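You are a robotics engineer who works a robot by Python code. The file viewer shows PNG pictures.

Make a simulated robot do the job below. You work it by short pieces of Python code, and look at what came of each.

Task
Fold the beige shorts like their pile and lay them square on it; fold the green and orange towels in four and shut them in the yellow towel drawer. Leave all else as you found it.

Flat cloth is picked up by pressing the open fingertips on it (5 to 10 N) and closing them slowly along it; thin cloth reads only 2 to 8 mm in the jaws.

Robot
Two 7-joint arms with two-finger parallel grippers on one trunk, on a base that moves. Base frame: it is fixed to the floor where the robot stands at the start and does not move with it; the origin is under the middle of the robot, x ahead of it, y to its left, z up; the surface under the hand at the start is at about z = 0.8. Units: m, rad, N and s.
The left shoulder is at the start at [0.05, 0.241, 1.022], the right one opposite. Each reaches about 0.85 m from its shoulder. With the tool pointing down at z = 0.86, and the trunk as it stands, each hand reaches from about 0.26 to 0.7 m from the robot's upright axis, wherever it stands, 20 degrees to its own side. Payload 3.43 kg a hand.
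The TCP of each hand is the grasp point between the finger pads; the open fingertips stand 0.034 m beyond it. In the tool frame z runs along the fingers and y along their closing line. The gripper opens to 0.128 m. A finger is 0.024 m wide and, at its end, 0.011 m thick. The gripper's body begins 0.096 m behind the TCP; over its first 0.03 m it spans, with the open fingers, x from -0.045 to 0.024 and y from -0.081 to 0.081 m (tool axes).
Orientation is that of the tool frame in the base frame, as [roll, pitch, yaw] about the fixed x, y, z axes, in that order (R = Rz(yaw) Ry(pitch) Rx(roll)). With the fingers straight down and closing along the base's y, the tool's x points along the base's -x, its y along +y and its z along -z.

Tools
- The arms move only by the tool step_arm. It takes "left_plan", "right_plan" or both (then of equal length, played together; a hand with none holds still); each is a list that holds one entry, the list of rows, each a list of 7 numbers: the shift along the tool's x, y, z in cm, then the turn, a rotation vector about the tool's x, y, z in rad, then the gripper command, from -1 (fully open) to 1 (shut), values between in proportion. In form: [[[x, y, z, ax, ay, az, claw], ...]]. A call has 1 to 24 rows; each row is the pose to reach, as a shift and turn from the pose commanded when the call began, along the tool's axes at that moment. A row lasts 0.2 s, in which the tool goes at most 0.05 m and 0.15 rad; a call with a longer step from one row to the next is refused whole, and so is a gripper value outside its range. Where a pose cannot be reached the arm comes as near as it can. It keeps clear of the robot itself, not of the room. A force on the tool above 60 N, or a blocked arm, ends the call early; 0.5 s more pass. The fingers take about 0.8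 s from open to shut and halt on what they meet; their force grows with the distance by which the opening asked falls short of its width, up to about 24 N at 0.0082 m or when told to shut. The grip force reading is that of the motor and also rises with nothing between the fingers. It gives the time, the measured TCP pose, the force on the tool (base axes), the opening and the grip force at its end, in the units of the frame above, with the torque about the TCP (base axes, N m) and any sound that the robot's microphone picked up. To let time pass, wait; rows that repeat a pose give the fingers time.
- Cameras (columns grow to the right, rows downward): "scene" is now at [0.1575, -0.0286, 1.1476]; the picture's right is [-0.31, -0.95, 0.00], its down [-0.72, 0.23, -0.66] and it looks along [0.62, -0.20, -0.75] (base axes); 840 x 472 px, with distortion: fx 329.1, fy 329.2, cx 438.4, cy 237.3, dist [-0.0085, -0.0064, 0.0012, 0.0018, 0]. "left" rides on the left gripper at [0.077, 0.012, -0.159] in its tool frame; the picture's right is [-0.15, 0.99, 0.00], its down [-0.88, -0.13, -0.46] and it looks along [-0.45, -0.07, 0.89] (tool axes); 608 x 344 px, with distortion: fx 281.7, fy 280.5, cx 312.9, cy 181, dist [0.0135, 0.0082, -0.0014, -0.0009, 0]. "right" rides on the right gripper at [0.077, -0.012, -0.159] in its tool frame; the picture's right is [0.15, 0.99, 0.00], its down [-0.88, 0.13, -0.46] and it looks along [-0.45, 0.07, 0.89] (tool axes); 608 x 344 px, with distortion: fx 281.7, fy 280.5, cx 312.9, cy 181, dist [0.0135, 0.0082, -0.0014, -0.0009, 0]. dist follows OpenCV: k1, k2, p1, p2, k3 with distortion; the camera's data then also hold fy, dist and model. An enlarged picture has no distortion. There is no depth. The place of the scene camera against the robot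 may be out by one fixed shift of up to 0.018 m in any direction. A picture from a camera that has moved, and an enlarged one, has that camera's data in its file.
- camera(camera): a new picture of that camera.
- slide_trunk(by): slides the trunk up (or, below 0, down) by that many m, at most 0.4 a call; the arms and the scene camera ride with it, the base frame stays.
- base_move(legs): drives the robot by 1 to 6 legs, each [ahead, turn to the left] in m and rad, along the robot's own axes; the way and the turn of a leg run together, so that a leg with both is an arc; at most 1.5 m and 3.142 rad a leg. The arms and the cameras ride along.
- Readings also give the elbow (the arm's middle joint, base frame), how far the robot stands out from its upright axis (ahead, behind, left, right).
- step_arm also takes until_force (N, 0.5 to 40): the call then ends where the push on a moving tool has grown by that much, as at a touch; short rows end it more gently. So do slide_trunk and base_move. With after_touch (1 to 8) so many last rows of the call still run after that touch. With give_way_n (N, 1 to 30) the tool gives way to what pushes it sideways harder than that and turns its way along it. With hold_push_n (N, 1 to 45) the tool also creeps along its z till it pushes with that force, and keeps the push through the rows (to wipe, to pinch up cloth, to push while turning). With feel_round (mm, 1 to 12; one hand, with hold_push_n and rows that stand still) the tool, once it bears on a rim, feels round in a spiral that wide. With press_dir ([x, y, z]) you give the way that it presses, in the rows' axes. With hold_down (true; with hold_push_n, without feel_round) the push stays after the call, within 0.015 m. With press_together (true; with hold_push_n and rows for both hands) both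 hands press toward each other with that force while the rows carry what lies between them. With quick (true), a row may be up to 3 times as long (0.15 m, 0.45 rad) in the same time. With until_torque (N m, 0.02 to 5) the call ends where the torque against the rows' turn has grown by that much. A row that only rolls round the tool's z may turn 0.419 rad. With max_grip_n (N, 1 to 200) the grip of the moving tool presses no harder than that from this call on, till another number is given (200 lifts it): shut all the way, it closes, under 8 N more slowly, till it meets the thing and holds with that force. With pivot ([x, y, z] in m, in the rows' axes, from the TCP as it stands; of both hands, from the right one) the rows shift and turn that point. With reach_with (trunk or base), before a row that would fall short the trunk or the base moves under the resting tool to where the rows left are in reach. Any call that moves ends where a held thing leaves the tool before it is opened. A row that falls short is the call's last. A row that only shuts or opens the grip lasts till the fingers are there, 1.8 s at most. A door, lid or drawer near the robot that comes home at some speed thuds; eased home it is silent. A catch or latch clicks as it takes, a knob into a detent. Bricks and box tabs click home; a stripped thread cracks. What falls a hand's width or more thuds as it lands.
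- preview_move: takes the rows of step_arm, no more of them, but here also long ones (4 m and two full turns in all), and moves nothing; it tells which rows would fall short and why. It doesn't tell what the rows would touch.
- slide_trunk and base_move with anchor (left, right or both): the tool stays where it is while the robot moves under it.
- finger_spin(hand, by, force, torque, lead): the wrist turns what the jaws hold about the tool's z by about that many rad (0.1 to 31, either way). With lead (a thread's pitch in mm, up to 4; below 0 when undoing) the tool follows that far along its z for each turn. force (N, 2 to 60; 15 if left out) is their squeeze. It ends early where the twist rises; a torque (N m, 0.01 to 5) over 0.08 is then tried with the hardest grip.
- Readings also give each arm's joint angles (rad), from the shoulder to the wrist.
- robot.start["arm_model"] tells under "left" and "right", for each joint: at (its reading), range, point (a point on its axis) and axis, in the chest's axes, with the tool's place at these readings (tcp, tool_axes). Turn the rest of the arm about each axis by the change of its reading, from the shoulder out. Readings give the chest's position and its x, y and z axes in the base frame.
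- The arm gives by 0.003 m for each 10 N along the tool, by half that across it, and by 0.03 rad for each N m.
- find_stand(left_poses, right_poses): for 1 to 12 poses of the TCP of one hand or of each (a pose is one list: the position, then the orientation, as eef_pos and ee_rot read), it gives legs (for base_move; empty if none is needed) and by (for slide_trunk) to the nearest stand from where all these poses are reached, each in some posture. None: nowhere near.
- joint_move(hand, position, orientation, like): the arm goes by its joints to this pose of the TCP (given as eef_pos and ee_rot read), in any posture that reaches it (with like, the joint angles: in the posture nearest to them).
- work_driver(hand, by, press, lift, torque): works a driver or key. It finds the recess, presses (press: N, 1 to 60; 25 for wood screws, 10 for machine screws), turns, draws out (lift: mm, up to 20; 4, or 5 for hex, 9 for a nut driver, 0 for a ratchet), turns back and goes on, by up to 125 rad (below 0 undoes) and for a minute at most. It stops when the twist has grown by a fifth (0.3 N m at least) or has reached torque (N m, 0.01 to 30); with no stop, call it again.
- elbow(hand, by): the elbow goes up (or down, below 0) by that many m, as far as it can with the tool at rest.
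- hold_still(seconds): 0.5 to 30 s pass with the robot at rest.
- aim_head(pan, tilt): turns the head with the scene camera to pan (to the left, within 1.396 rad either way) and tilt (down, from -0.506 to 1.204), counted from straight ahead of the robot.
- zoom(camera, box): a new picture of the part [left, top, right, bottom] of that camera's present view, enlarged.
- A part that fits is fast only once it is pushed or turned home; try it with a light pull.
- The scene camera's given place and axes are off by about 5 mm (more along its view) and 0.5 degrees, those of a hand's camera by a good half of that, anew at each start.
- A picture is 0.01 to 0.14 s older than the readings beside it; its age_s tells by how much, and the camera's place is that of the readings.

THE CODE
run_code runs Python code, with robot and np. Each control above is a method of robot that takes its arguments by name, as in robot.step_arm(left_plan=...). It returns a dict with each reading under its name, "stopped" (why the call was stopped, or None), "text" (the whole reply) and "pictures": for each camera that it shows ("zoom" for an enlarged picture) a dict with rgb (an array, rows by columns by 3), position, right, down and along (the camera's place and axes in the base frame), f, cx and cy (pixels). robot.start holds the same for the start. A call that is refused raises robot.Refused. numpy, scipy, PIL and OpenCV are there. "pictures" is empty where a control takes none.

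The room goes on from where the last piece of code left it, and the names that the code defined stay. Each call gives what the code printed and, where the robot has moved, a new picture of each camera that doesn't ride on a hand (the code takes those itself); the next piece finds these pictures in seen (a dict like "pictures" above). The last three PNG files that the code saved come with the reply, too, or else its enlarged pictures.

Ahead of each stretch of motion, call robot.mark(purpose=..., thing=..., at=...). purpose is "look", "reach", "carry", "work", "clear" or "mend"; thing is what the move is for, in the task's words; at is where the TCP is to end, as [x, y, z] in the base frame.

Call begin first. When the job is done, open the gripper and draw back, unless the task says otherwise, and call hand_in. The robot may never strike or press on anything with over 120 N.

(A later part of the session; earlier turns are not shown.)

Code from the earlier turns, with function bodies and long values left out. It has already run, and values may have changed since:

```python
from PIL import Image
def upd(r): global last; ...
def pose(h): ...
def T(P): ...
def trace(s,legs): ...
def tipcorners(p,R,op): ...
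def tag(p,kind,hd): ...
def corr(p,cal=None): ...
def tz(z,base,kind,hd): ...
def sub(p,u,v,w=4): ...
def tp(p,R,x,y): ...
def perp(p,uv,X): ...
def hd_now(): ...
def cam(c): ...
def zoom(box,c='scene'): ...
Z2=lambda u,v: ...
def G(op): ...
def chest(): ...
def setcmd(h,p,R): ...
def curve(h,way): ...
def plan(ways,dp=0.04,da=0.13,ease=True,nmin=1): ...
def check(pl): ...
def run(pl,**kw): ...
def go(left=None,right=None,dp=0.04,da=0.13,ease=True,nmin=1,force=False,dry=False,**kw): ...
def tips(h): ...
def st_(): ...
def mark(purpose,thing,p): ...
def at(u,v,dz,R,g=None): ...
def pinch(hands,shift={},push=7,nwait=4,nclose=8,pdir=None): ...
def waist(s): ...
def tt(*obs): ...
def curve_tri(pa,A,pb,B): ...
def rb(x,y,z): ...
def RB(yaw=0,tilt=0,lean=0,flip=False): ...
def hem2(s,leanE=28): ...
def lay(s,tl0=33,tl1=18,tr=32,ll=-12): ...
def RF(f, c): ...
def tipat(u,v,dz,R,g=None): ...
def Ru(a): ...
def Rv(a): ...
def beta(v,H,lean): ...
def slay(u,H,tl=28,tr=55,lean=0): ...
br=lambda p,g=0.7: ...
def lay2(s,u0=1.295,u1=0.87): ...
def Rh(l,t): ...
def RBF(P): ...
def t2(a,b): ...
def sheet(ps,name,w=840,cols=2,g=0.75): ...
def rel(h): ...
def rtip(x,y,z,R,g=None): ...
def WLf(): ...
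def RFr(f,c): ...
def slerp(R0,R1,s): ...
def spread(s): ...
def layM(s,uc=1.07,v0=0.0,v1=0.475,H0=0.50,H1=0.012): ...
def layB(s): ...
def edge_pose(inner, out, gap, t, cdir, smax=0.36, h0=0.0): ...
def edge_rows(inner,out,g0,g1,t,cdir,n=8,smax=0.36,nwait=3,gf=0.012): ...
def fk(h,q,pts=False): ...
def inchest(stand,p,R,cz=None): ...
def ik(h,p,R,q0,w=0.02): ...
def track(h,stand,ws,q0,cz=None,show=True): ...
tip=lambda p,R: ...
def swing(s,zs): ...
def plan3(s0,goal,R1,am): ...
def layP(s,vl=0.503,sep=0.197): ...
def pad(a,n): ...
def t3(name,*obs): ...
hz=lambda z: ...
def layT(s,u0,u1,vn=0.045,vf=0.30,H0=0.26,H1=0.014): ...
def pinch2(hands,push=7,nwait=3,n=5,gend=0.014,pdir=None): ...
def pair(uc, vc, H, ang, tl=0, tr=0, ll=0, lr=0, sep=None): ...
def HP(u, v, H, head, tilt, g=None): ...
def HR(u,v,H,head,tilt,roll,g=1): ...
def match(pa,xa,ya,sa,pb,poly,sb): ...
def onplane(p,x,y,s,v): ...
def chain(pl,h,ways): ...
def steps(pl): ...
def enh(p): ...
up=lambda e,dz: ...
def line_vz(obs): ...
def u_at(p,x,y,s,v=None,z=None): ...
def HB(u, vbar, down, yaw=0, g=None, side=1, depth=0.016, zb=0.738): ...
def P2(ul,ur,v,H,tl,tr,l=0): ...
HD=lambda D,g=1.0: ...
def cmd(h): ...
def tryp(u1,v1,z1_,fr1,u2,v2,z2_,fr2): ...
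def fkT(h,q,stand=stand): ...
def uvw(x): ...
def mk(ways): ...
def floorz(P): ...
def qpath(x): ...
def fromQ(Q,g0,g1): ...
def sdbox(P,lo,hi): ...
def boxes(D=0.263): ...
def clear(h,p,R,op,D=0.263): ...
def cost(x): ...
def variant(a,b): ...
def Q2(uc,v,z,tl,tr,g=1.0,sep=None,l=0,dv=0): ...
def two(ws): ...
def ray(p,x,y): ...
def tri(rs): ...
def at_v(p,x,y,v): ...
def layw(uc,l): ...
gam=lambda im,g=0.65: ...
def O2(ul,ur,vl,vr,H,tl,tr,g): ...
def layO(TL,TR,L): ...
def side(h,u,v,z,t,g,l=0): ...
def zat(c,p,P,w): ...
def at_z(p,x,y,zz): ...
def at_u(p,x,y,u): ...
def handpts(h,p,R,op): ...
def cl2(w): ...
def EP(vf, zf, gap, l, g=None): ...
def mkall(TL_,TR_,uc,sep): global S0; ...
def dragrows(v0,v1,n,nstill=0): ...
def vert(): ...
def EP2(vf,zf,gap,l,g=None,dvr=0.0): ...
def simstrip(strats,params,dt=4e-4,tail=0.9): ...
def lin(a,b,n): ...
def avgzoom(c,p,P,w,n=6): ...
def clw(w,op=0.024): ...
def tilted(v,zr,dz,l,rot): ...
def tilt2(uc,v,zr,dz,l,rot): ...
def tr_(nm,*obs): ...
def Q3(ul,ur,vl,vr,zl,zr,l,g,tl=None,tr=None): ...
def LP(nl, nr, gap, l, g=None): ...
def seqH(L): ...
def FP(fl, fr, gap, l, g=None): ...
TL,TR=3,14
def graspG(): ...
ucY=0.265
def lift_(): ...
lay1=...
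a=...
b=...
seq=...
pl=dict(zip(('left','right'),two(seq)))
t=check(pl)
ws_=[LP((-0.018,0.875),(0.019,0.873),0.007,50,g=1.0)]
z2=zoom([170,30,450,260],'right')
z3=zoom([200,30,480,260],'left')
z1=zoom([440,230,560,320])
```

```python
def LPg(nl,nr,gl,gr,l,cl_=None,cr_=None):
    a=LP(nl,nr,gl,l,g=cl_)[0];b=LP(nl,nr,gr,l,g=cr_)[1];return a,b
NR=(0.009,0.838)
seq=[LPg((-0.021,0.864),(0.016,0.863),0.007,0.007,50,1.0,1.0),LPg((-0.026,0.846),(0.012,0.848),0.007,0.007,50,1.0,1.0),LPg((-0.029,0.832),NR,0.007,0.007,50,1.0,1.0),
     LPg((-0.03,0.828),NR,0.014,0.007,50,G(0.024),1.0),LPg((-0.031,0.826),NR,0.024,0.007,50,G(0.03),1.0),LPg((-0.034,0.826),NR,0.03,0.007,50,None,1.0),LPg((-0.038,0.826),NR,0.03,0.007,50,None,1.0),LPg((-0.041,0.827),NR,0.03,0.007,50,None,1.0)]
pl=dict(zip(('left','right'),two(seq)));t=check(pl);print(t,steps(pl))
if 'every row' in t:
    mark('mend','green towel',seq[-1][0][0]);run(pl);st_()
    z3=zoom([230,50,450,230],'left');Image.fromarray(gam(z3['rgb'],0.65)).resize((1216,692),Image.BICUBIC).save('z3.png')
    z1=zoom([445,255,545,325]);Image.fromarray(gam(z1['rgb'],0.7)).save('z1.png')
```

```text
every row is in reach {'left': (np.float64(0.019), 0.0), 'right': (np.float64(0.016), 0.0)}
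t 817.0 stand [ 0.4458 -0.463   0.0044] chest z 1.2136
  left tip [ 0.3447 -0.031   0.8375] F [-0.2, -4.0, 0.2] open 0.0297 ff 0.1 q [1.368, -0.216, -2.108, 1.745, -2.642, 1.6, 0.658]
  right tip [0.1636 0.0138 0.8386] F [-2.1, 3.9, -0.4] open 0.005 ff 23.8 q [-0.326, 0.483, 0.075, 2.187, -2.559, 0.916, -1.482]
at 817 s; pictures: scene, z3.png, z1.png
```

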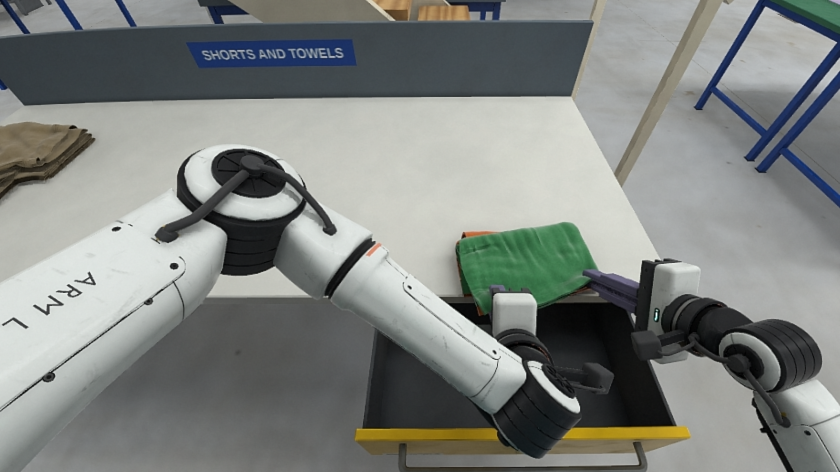

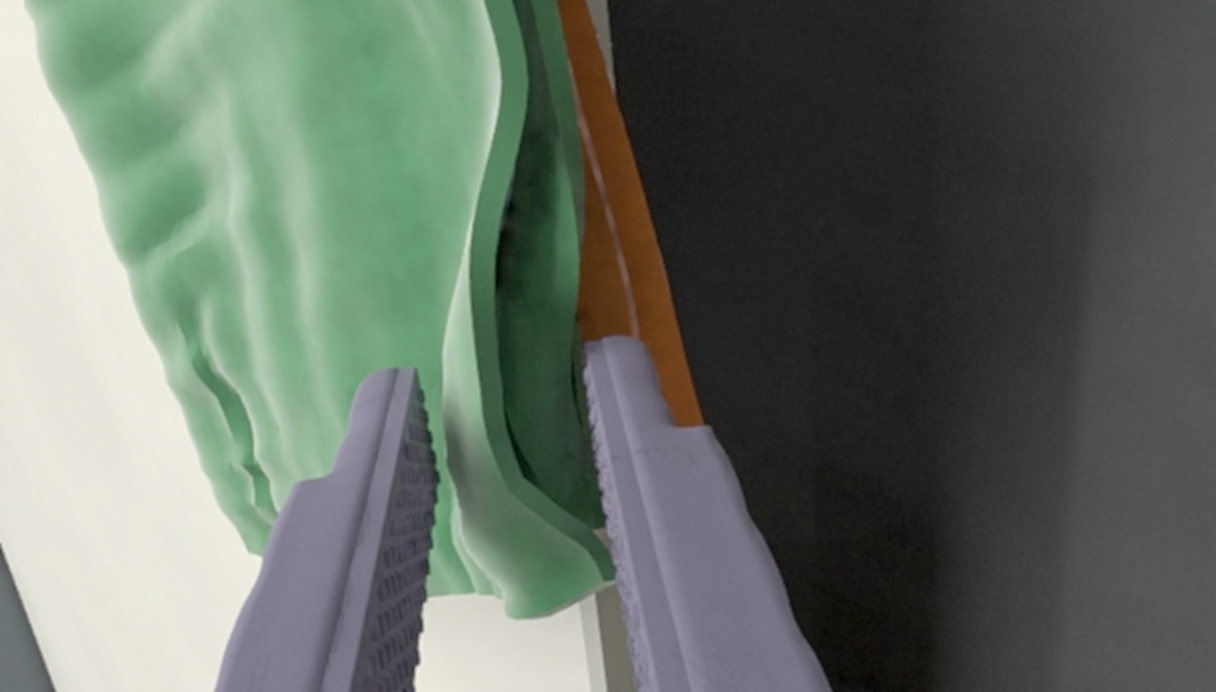

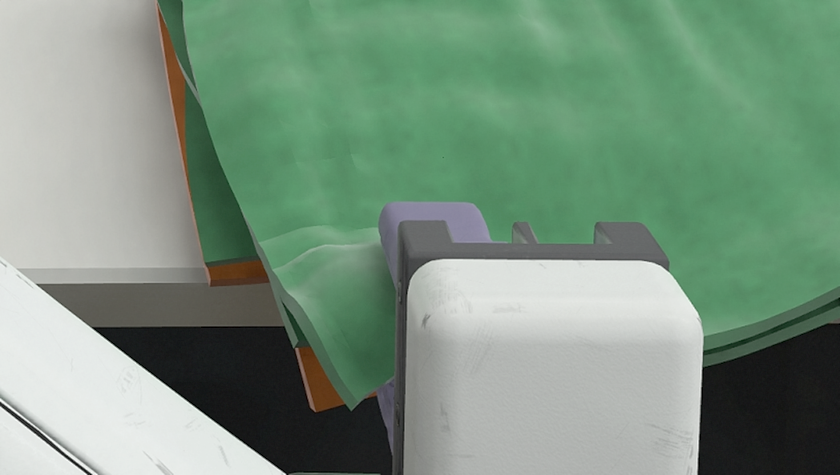

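```python
print(lay1)
st_()
```

```text
[((array([ 0.402 , -0.0635,  0.8918]), array([[-0.3443, -0.8688, -0.3559],
       [-0.9337,  0.3565,  0.0331],
       [ 0.0981,  0.3437, -0.9339]]), 1.0), (array([ 0.3344, -0.2282,  0.8913]), array([[ 0.4339,  0.8674, -0.2435],
       [ 0.8831, -0.3559,  0.3057],
       [ 0.1785, -0.3477, -0.9205]]), 1.0)), ((array([ 0.4718, -0.0921,  0.7937]), array([[-0.386 , -0.9216,  0.041 ],
       [-0.9166,  0.3781, -0.1298],
       [ 0.1041, -0.0876, -0.9907]]), 1.0), (array([ 0.4042, -0.2568,  0.7932]), array([[ 0.357 ,  0.9215,  0.153 ],
       [ 0.9146, -0.3781,  0.1434],
       [ 0.19  ,  0.0888, -0.9778]]), 1.0)), ((array([ 0.4093, -0.0665,  0.7771]), array([[-0.4075, -0.8794,  0.2461],
       [-0.9078,  0.3608, -0.2139],
       [ 0.0993, -0.3106, -0.9454]]), 1.0), (array([ 0.3417, -0.2312,  0.7767]), array([[ 0.3173,  0.8783,  0.3577],
       [ 0.9309, -0.3604,  0.0591],
       [ 0.1808,  0.3142, -0.932 ]]), 1.0)), ((array([ 0.3708, -0.0507,  0.7381]), array([[-0.3977, -0.9047,  0.1526],
       [-0.9118,  0.3712, -0.1756],
       [ 0.1022, -0.209 , -0.9726]]), 1.0), (array([ 0.3033, -0.2154,  0.7376]), array([[ 0.3353,  0.9042,  0.2646],
       [ 0.9235, -0.371 ,  0.0975],
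       [ 0.1863,  0.2116, -0.9594]]), 1.0)), ((array([ 0.3561, -0.0446,  0.6988]), array([[-0.3775, -0.9252, -0.0397],
       [-0.9201,  0.3796, -0.0967],
       [ 0.1045,  0.    , -0.9945]]), 1.0), (array([ 0.2885, -0.2094,  0.6984]), array([[ 0.3726,  0.9252,  0.0724],
       [ 0.9082, -0.3796,  0.1765],
       [ 0.1908,  0.    , -0.9816]]), 1.0))]
t 817.0 stand [ 0.4458 -0.463   0.0044] chest z 1.2136
  left tip [ 0.3447 -0.031   0.8375] F [-0.2, -4.0, 0.2] open 0.0297 ff 0.1 q [1.368, -0.216, -2.108, 1.745, -2.642, 1.6, 0.658]
  right tip [0.1636 0.0138 0.8386] F [-2.1, 3.9, -0.4] open 0.005 ff 23.8 q [-0.326, 0.483, 0.075, 2.187, -2.559, 0.916, -1.482]
at 817 s; pictures: none, as the robot has not moved
```

```python
pl_=cam('left');pr_=cam('right');ps_=cam('scene')
from PIL import Image
Image.fromarray(pl_['rgb']).resize((1216,688),Image.LANCZOS).save('l.png')
Image.fromarray(pr_['rgb']).resize((1216,688),Image.LANCZOS).save('r.png')
Image.fromarray(ps_['rgb']).resize((1680,944),Image.LANCZOS).save('s.png')
```

```text
at 817 s; pictures: l.png, r.png, s.png
```

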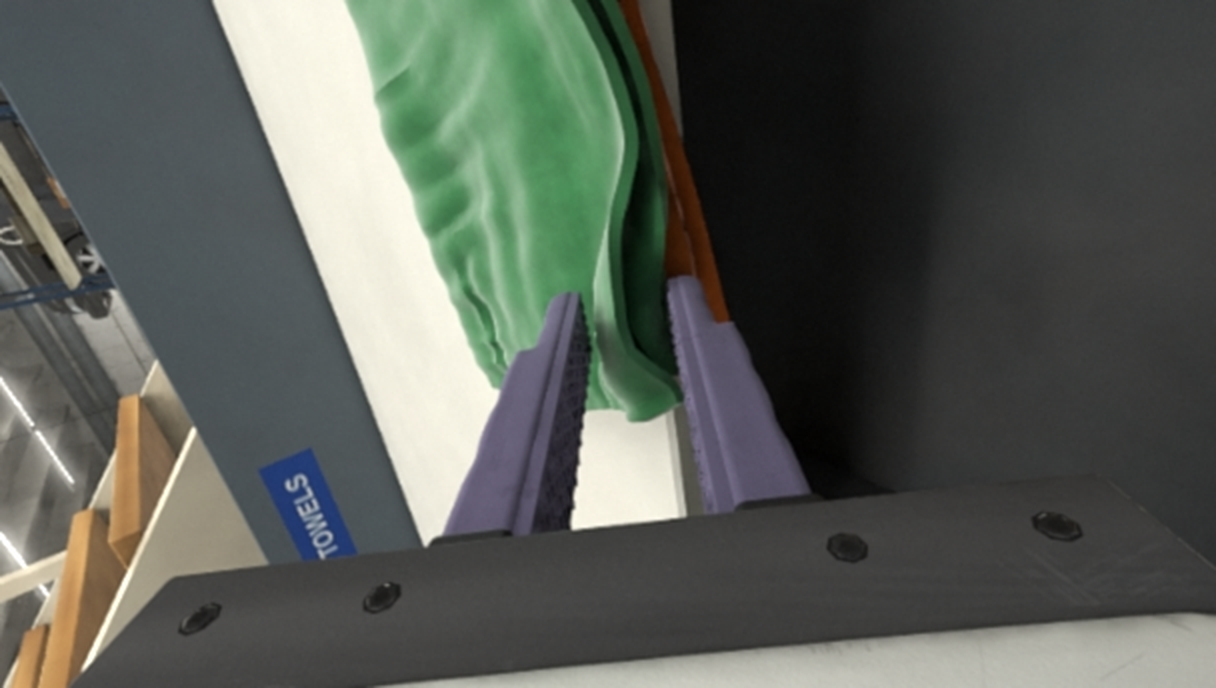

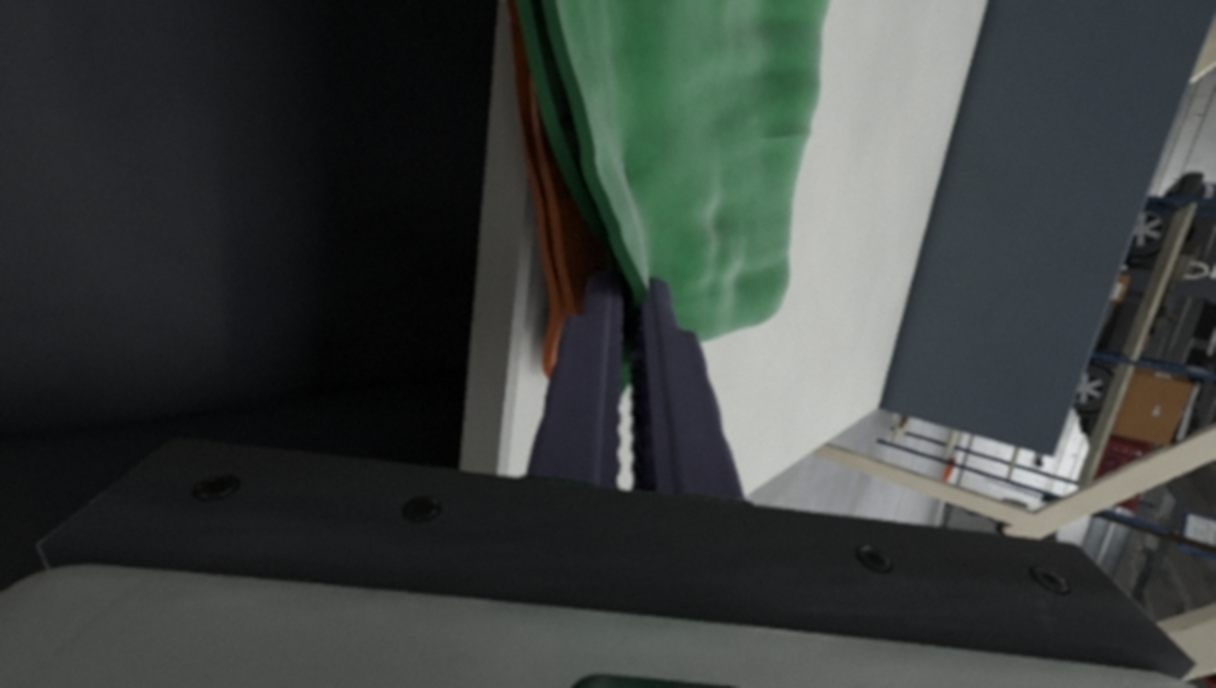

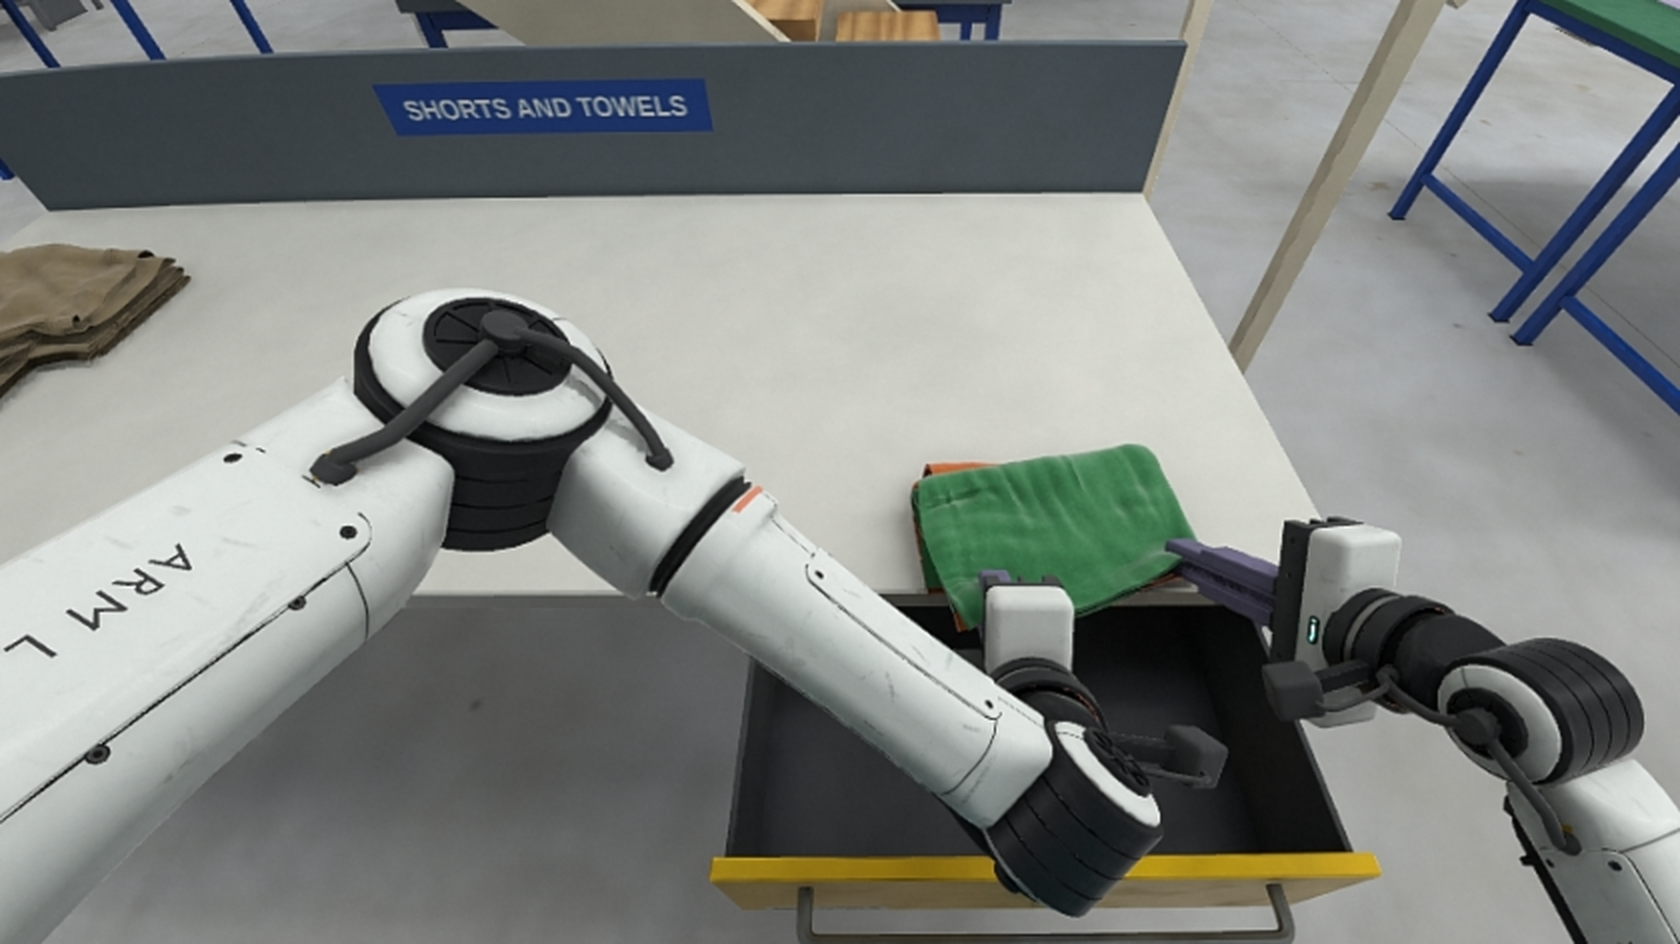

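```python
z=zoom([240,90,420,230],'left')
Image.fromarray(gam(z['rgb'],0.6)).resize((1216,int(1216*z['rgb'].shape[0]/z['rgb'].shape[1])),Image.LANCZOS).save('l.png')
z=zoom([240,70,420,210],'right')
Image.fromarray(gam(z['rgb'],0.6)).resize((1216,int(1216*z['rgb'].shape[0]/z['rgb'].shape[1])),Image.LANCZOS).save('r.png')
z=zoom([440,200,660,330],'scene')
Image.fromarray(gam(z['rgb'],0.8)).resize((1216,int(1216*z['rgb'].shape[0]/z['rgb'].shape[1])),Image.LANCZOS).save('s.png')
print(T(tip(*pose('left'))),T(tip(*pose('right'))))
```

```text
[ 0.342  -0.0311  0.8376] [0.1753 0.0116 0.8404]
at 817 s; pictures: l.png, r.png, s.png
```

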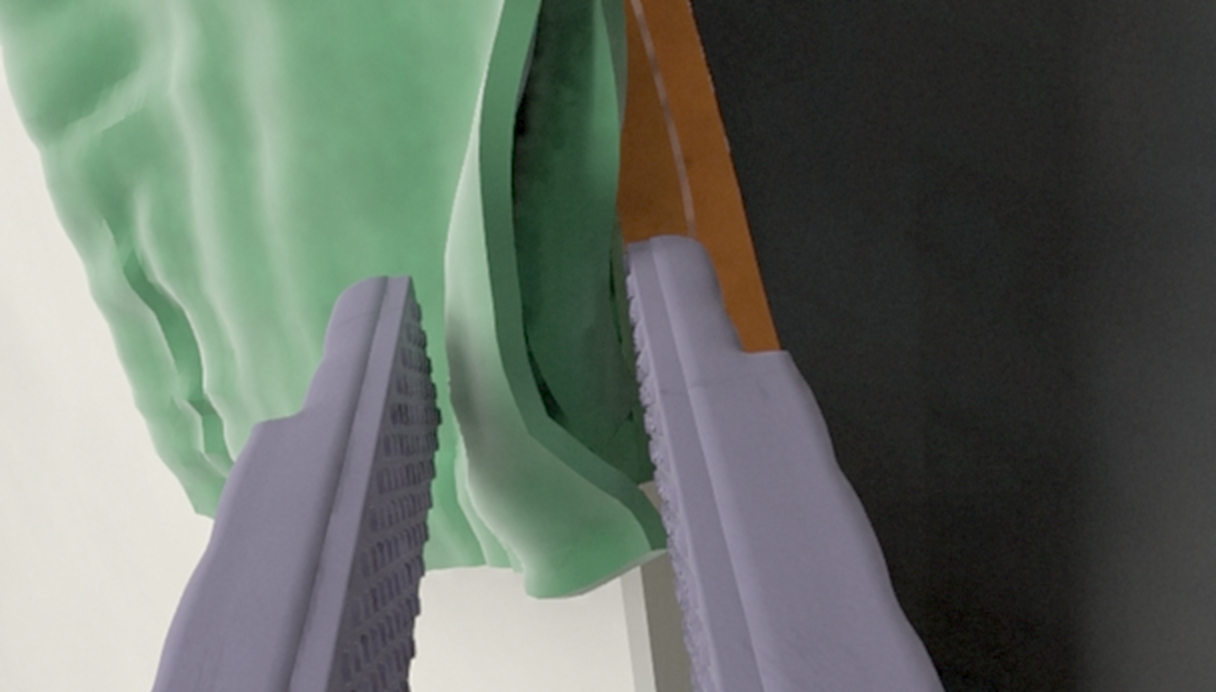

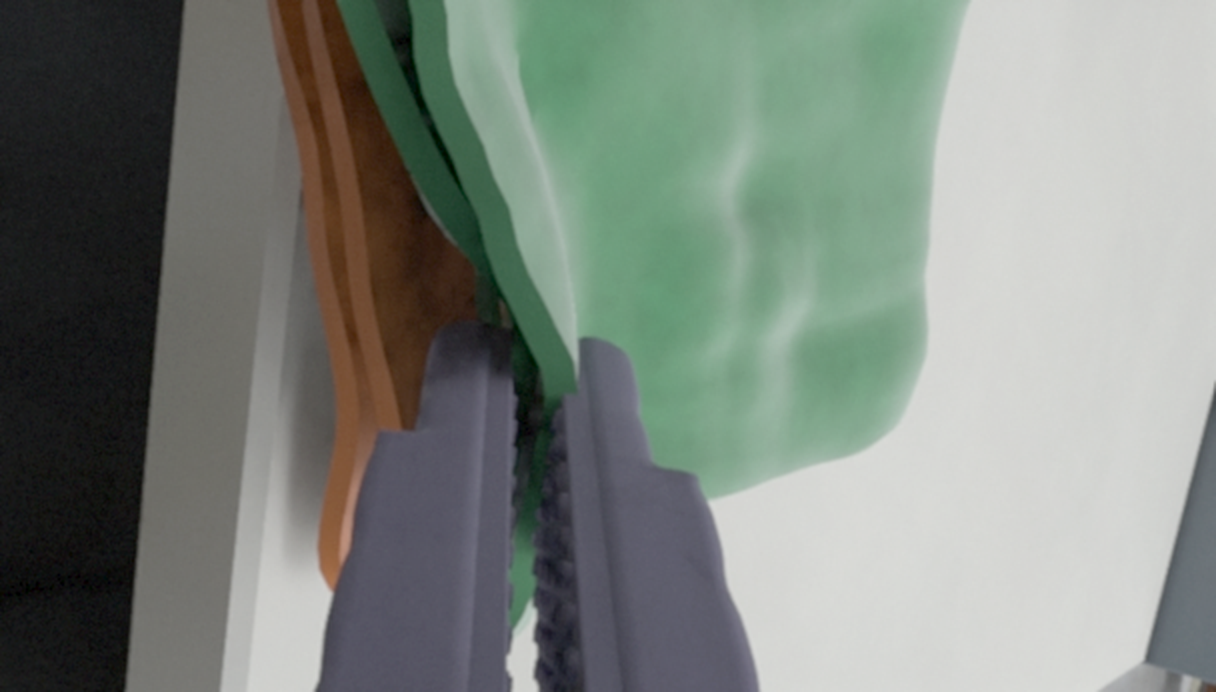

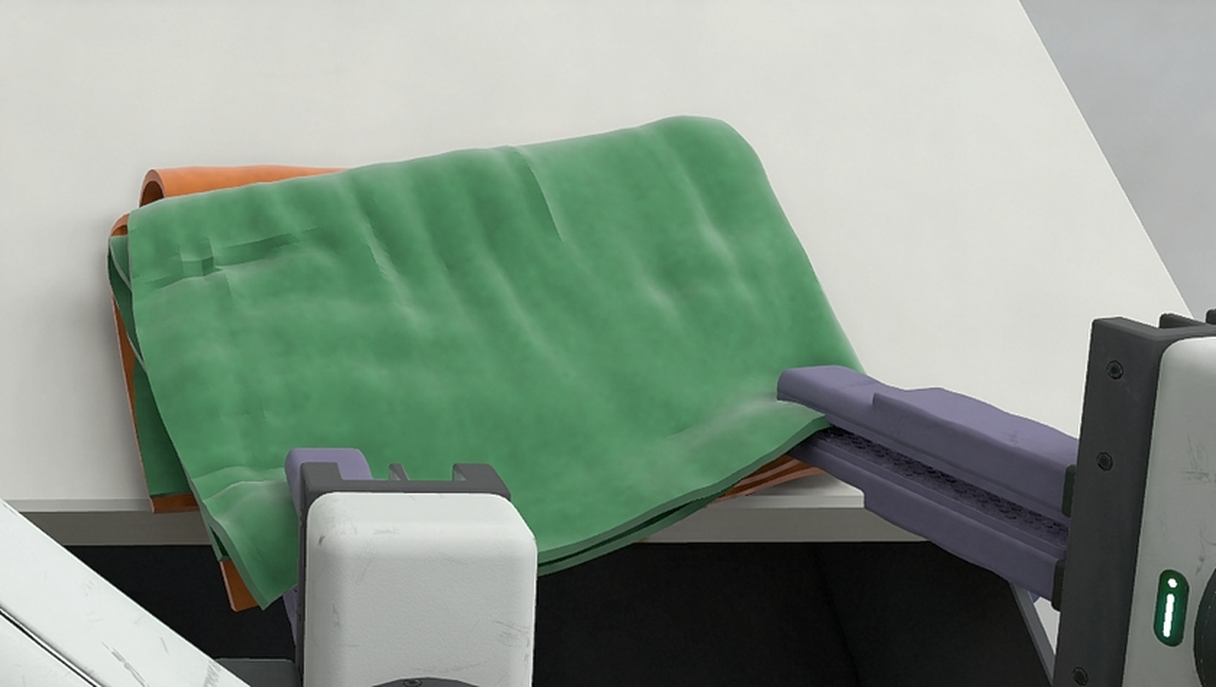

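```python
nr=(0.009,0.838)
a=LPg((-0.036,0.838),nr,0.030,0.005,50,G(0.030),1.0)[0]
b=LPg((-0.036,0.840),nr,0.016,0.005,50,G(0.012),1.0)[0]
c=LPg((-0.036,0.840),nr,0.006,0.005,50,1.0,1.0)[0]
mark('reach','green towel',c[0])
r=go(left=[a,b,c,c],dp=0.012,ease=False,nmin=6)
r=upd(robot.hold_still(seconds=0.5))
st_()
z=zoom([240,90,420,230],'left')
Image.fromarray(gam(z['rgb'],0.6)).resize((1216,int(1216*z['rgb'].shape[0]/z['rgb'].shape[1])),Image.LANCZOS).save('l.png')
```

```text
t 819.0 stand [ 0.4458 -0.463   0.0044] chest z 1.2136
  left tip [ 0.3447 -0.0338  0.842 ] F [-1.2, -2.9, 1.3] open 0.0058 ff 24.3 q [1.374, -0.216, -2.1, 1.761, -2.635, 1.614, 0.658]
  right tip [0.1636 0.0139 0.8387] F [-2.1, 3.9, -0.4] open 0.005 ff 24.1 q [-0.326, 0.483, 0.077, 2.187, -2.559, 0.916, -1.482]
at 819 s; pictures: scene, l.png
```

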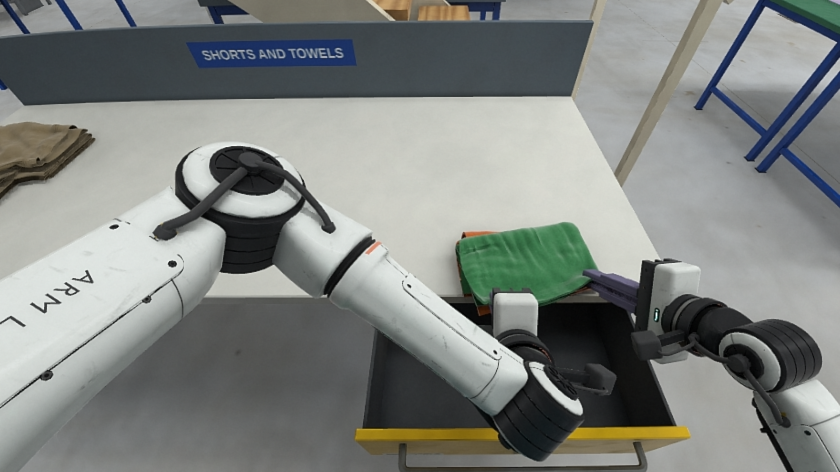

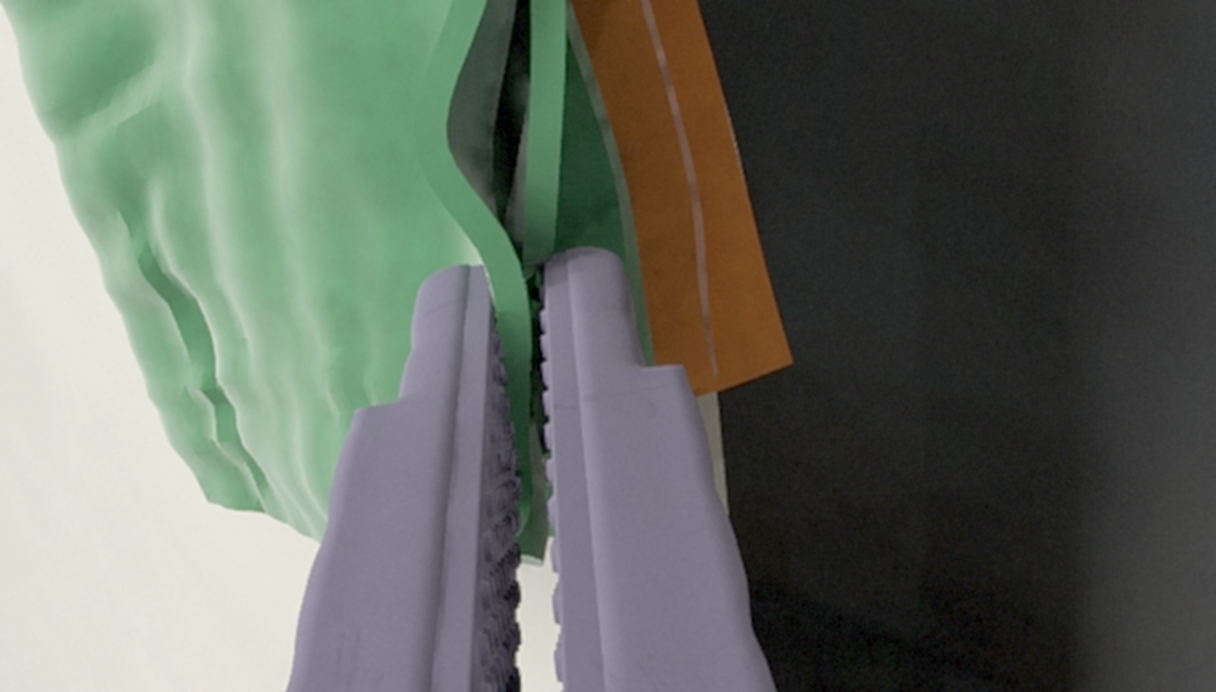

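```python
ws=lift_()
print([ (T(tip(w[0][0],w[0][1])).round(3),T(tip(w[1][0],w[1][1])).round(3)) for w in ws])
mark('carry','green towel',ws[0][0][0])
r=go(*two(ws[:1]),dp=0.02)
st_()
pl_=cam('left');pr_=cam('right')
Image.fromarray(gam(pl_['rgb'])).resize((1216,688),Image.LANCZOS).save('l.png')
Image.fromarray(gam(pr_['rgb'])).resize((1216,688),Image.LANCZOS).save('r.png')
z=zoom([440,170,680,330],'scene')
Image.fromarray(gam(z['rgb'],0.8)).resize((1216,int(1216*z['rgb'].shape[0]/z['rgb'].shape[1])),Image.LANCZOS).save('s.png')
```

```text
[(array([0.342, 0.01 , 0.91 ]), array([0.175, 0.04 , 0.91 ])), (array([0.344, 0.06 , 0.97 ]), array([0.177, 0.085, 0.97 ])), (array([0.346, 0.04 , 1.04 ]), array([0.179, 0.06 , 1.04 ])), (array([ 0.349, -0.008,  1.105]), array([0.181, 0.008, 1.105])), (array([ 0.349, -0.07 ,  1.1  ]), array([ 0.181, -0.07 ,  1.1  ])), (array([ 0.349, -0.15 ,  1.   ]), array([ 0.181, -0.15 ,  1.   ])), (array([ 0.349, -0.18 ,  0.925]), array([ 0.181, -0.18 ,  0.925]))]
t 820.4 stand [ 0.4458 -0.463   0.0044] chest z 1.2135
  left tip [0.3446 0.0099 0.9096] F [-0.9, -1.5, -0.8] open 0.0058 ff 23.7 q [1.538, -0.08, -1.855, 1.747, -2.347, 1.485, 0.38]
  right tip [0.1635 0.043  0.9081] F [-1.2, 1.8, 0.3] open 0.005 ff 23.7 q [0.058, 0.583, 0.026, 2.197, -2.44, 1.401, -1.29]
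at 820 s; pictures: scene, l.png, r.png, s.png
```

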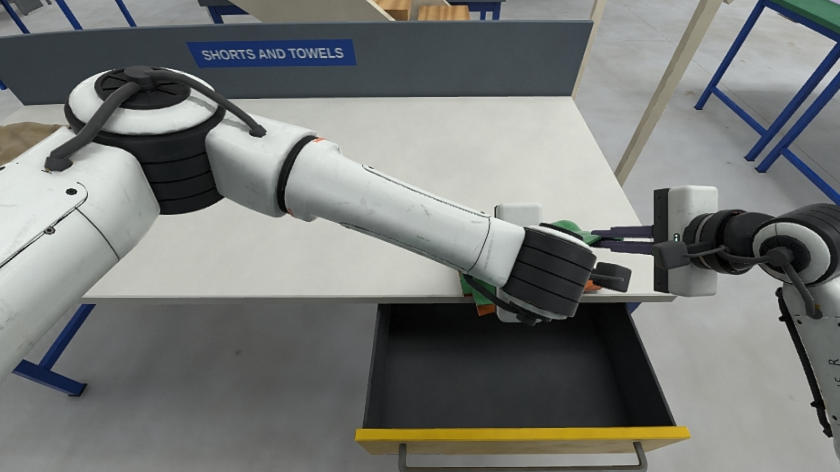

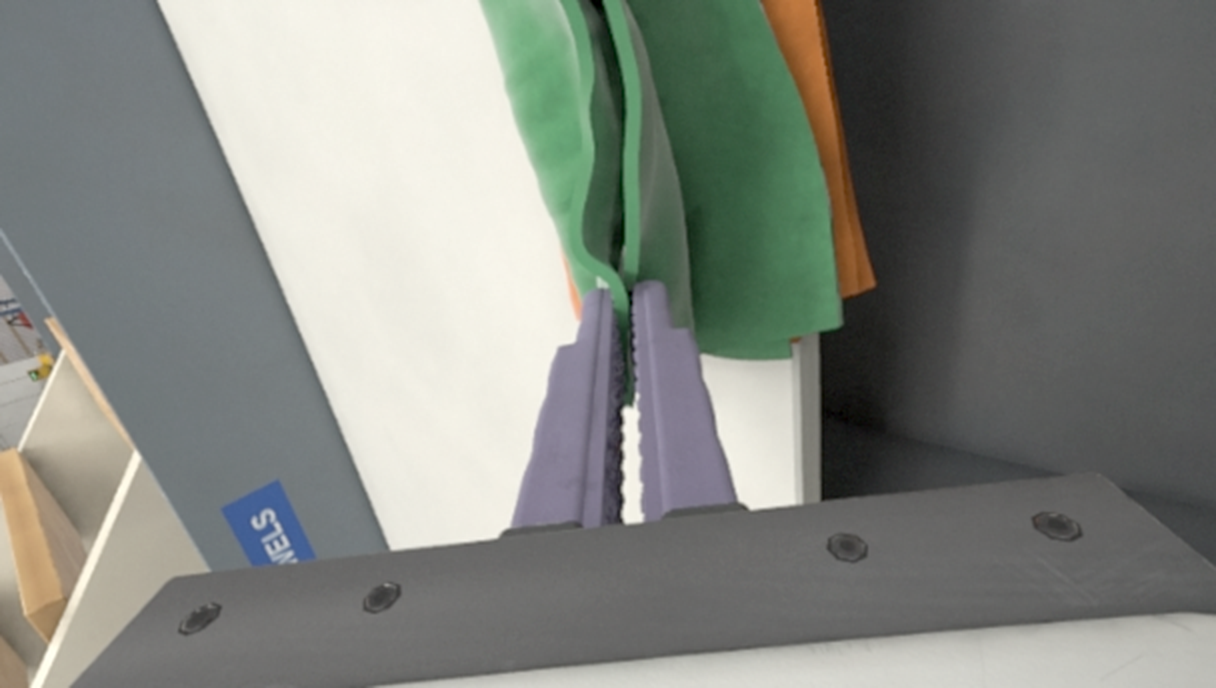

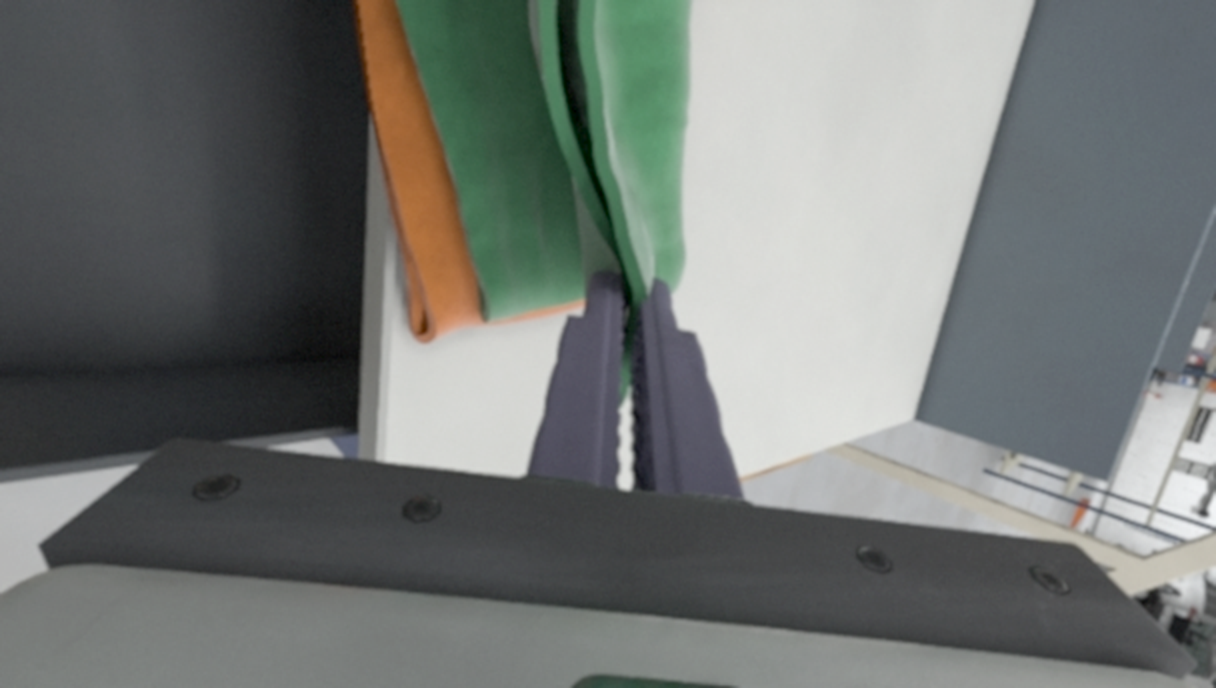

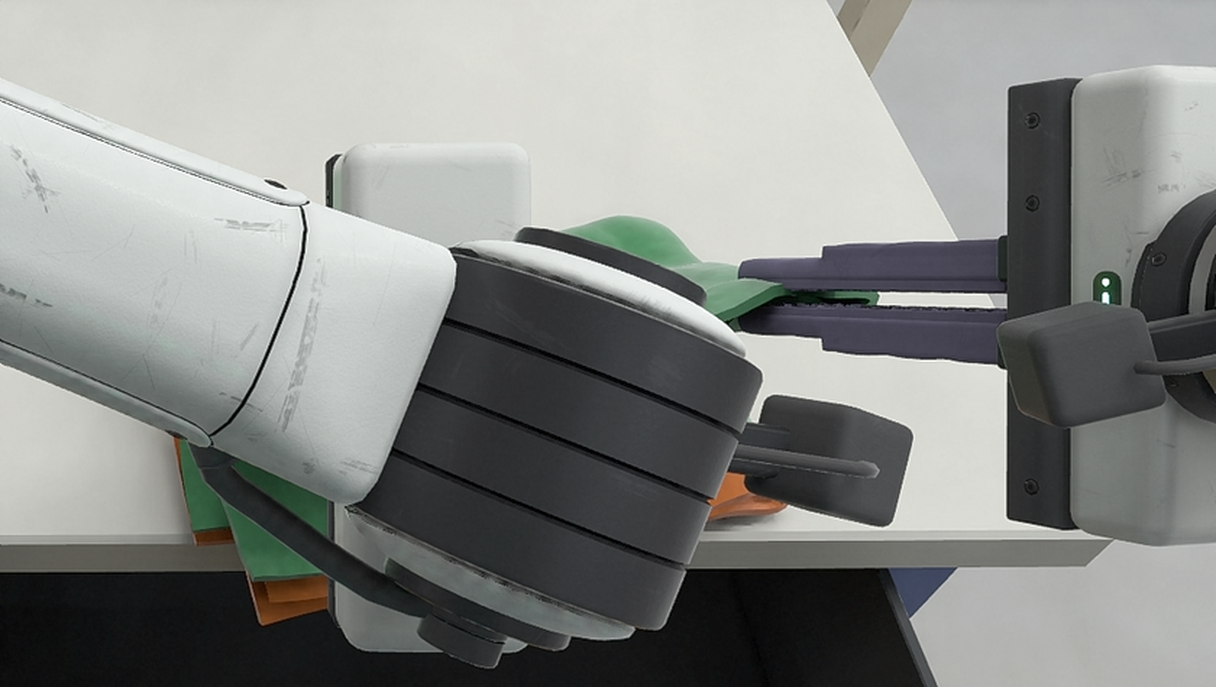

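```python
ws=lift_()
w3=Q2(ucY,0.03,1.125,TL+2,TR-2,l=5,dv=-0.008)
seq=[ws[1],ws[2],w3]
mark('carry','green towel',w3[0][0])
go(*two(seq),dp=0.025,dry=True)
r=go(*two(seq),dp=0.025)
st_()
pl_=cam('left');pr_=cam('right')
Image.fromarray(gam(pl_['rgb'])).resize((1216,688),Image.LANCZOS).save('l.png')
Image.fromarray(gam(pr_['rgb'])).resize((1216,688),Image.LANCZOS).save('r.png')
z=zoom([400,100,720,340],'scene')
Image.fromarray(gam(z['rgb'],0.8)).resize((1216,int(1216*z['rgb'].shape[0]/z['rgb'].shape[1])),Image.LANCZOS).save('s.png')
```

```text
10 rows: every row is in reach
t 823.0 stand [ 0.4458 -0.463   0.0044] chest z 1.2141
  left tip [0.3556 0.0224 1.1243] F [-0.8, -1.9, -0.5] open 0.0056 ff 23.8 q [1.836, -0.099, -1.33, 1.07, -1.491, 1.766, -0.367]
  right tip [0.1695 0.039  1.1219] F [-0.1, 1.4, -0.1] open 0.0049 ff 24.1 q [1.494, 0.801, -0.871, 1.536, -1.552, 2.007, -0.834]
at 824 s; pictures: scene, l.png, r.png, s.png
```

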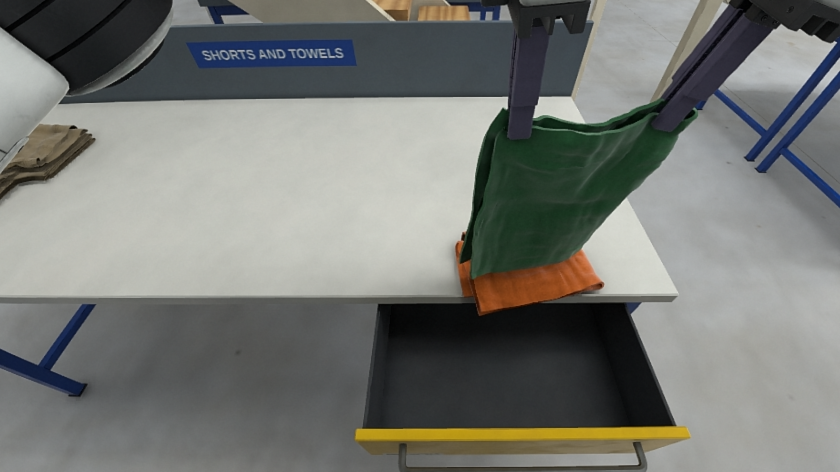

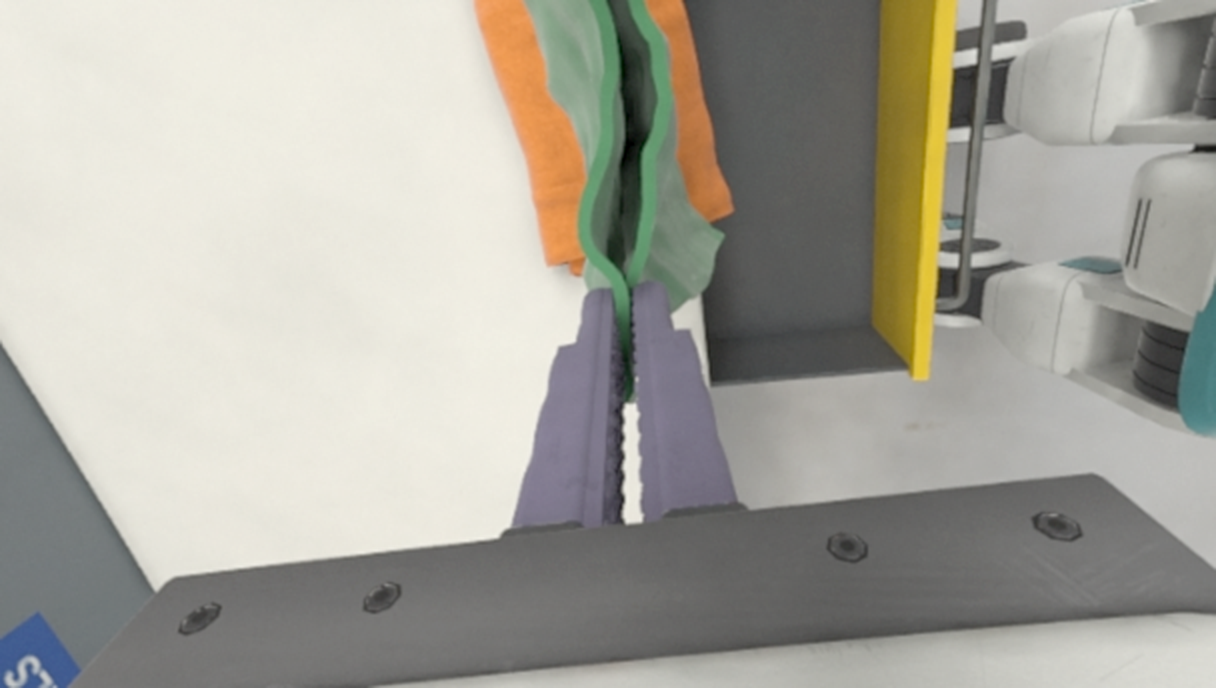

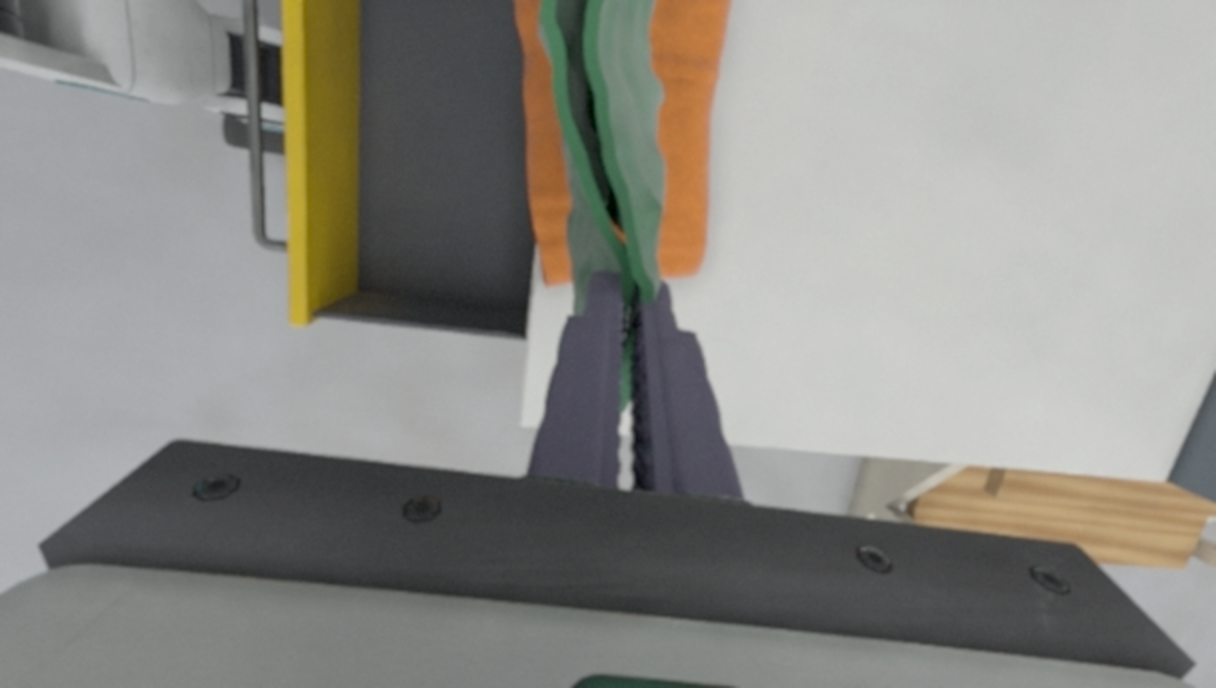

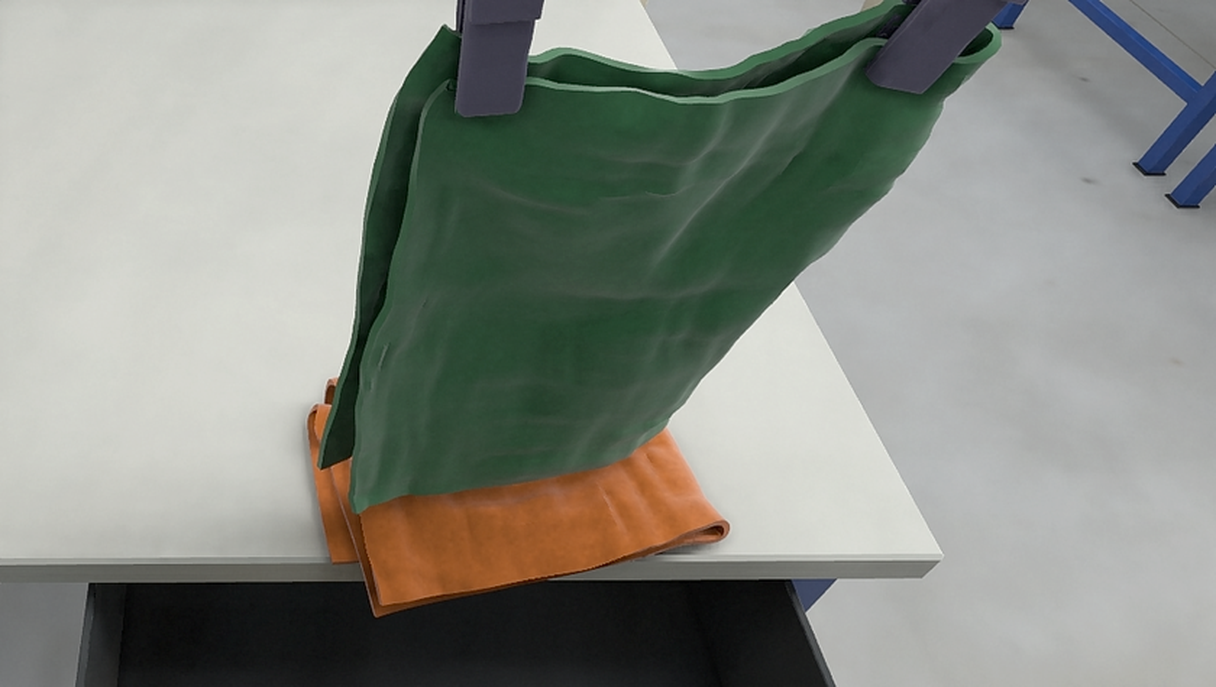

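```python
sc=z['rgb'].shape[1]/1216
print(z['rgb'].shape)
print('near-left corner',tri([(z,356*sc,513*sc),(pl_,722/2,235/2)]))
for nm,(x,y) in dict(farleft=(320,467),m1=(400,495),m2=(500,487),m3=(600,466),m4=(640,448),right=(667,428)).items():
    print(nm,[np.round(at_z(z,x*sc,y*sc,zz),3) for zz in (0.84,0.85,0.86)])
z2=zoom([440,210,620,320],'scene')
Image.fromarray(gam(z2['rgb'],0.6)).resize((1216,int(1216*z2['rgb'].shape[0]/z2['rgb'].shape[1])),Image.LANCZOS).save('s.png')
zl=zoom([220,0,420,170],'left')
Image.fromarray(gam(zl['rgb'],0.8)).resize((1000,int(1000*zl['rgb'].shape[0]/zl['rgb'].shape[1])),Image.LANCZOS).save('l.png')
zr=zoom([220,0,420,170],'right')
Image.fromarray(gam(zr['rgb'],0.7)).resize((1000,int(1000*zr['rgb'].shape[0]/zr['rgb'].shape[1])),Image.LANCZOS).save('r.png')
```

```text
(475, 840, 3)
near-left corner (array([ 0.5042, -0.0747,  0.8779]), [np.float64(0.010343361005239403), np.float64(0.010343361005239339)])
farleft [array([0.406, 0.046, 0.84 ]), array([0.407, 0.038, 0.85 ]), array([0.408, 0.031, 0.86 ])]
m1 [array([0.357, 0.023, 0.84 ]), array([0.359, 0.017, 0.85 ]), array([0.36, 0.01, 0.86])]
m2 [array([0.293, 0.029, 0.84 ]), array([0.296, 0.022, 0.85 ]), array([0.299, 0.015, 0.86 ])]
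m3 [array([0.225, 0.045, 0.84 ]), array([0.23 , 0.038, 0.85 ]), array([0.234, 0.031, 0.86 ])]
m4 [array([0.196, 0.059, 0.84 ]), array([0.201, 0.052, 0.85 ]), array([0.206, 0.044, 0.86 ])]
right [array([0.173, 0.076, 0.84 ]), array([0.179, 0.068, 0.85 ]), array([0.184, 0.06 , 0.86 ])]
at 825 s; pictures: s.png, l.png, r.png
```

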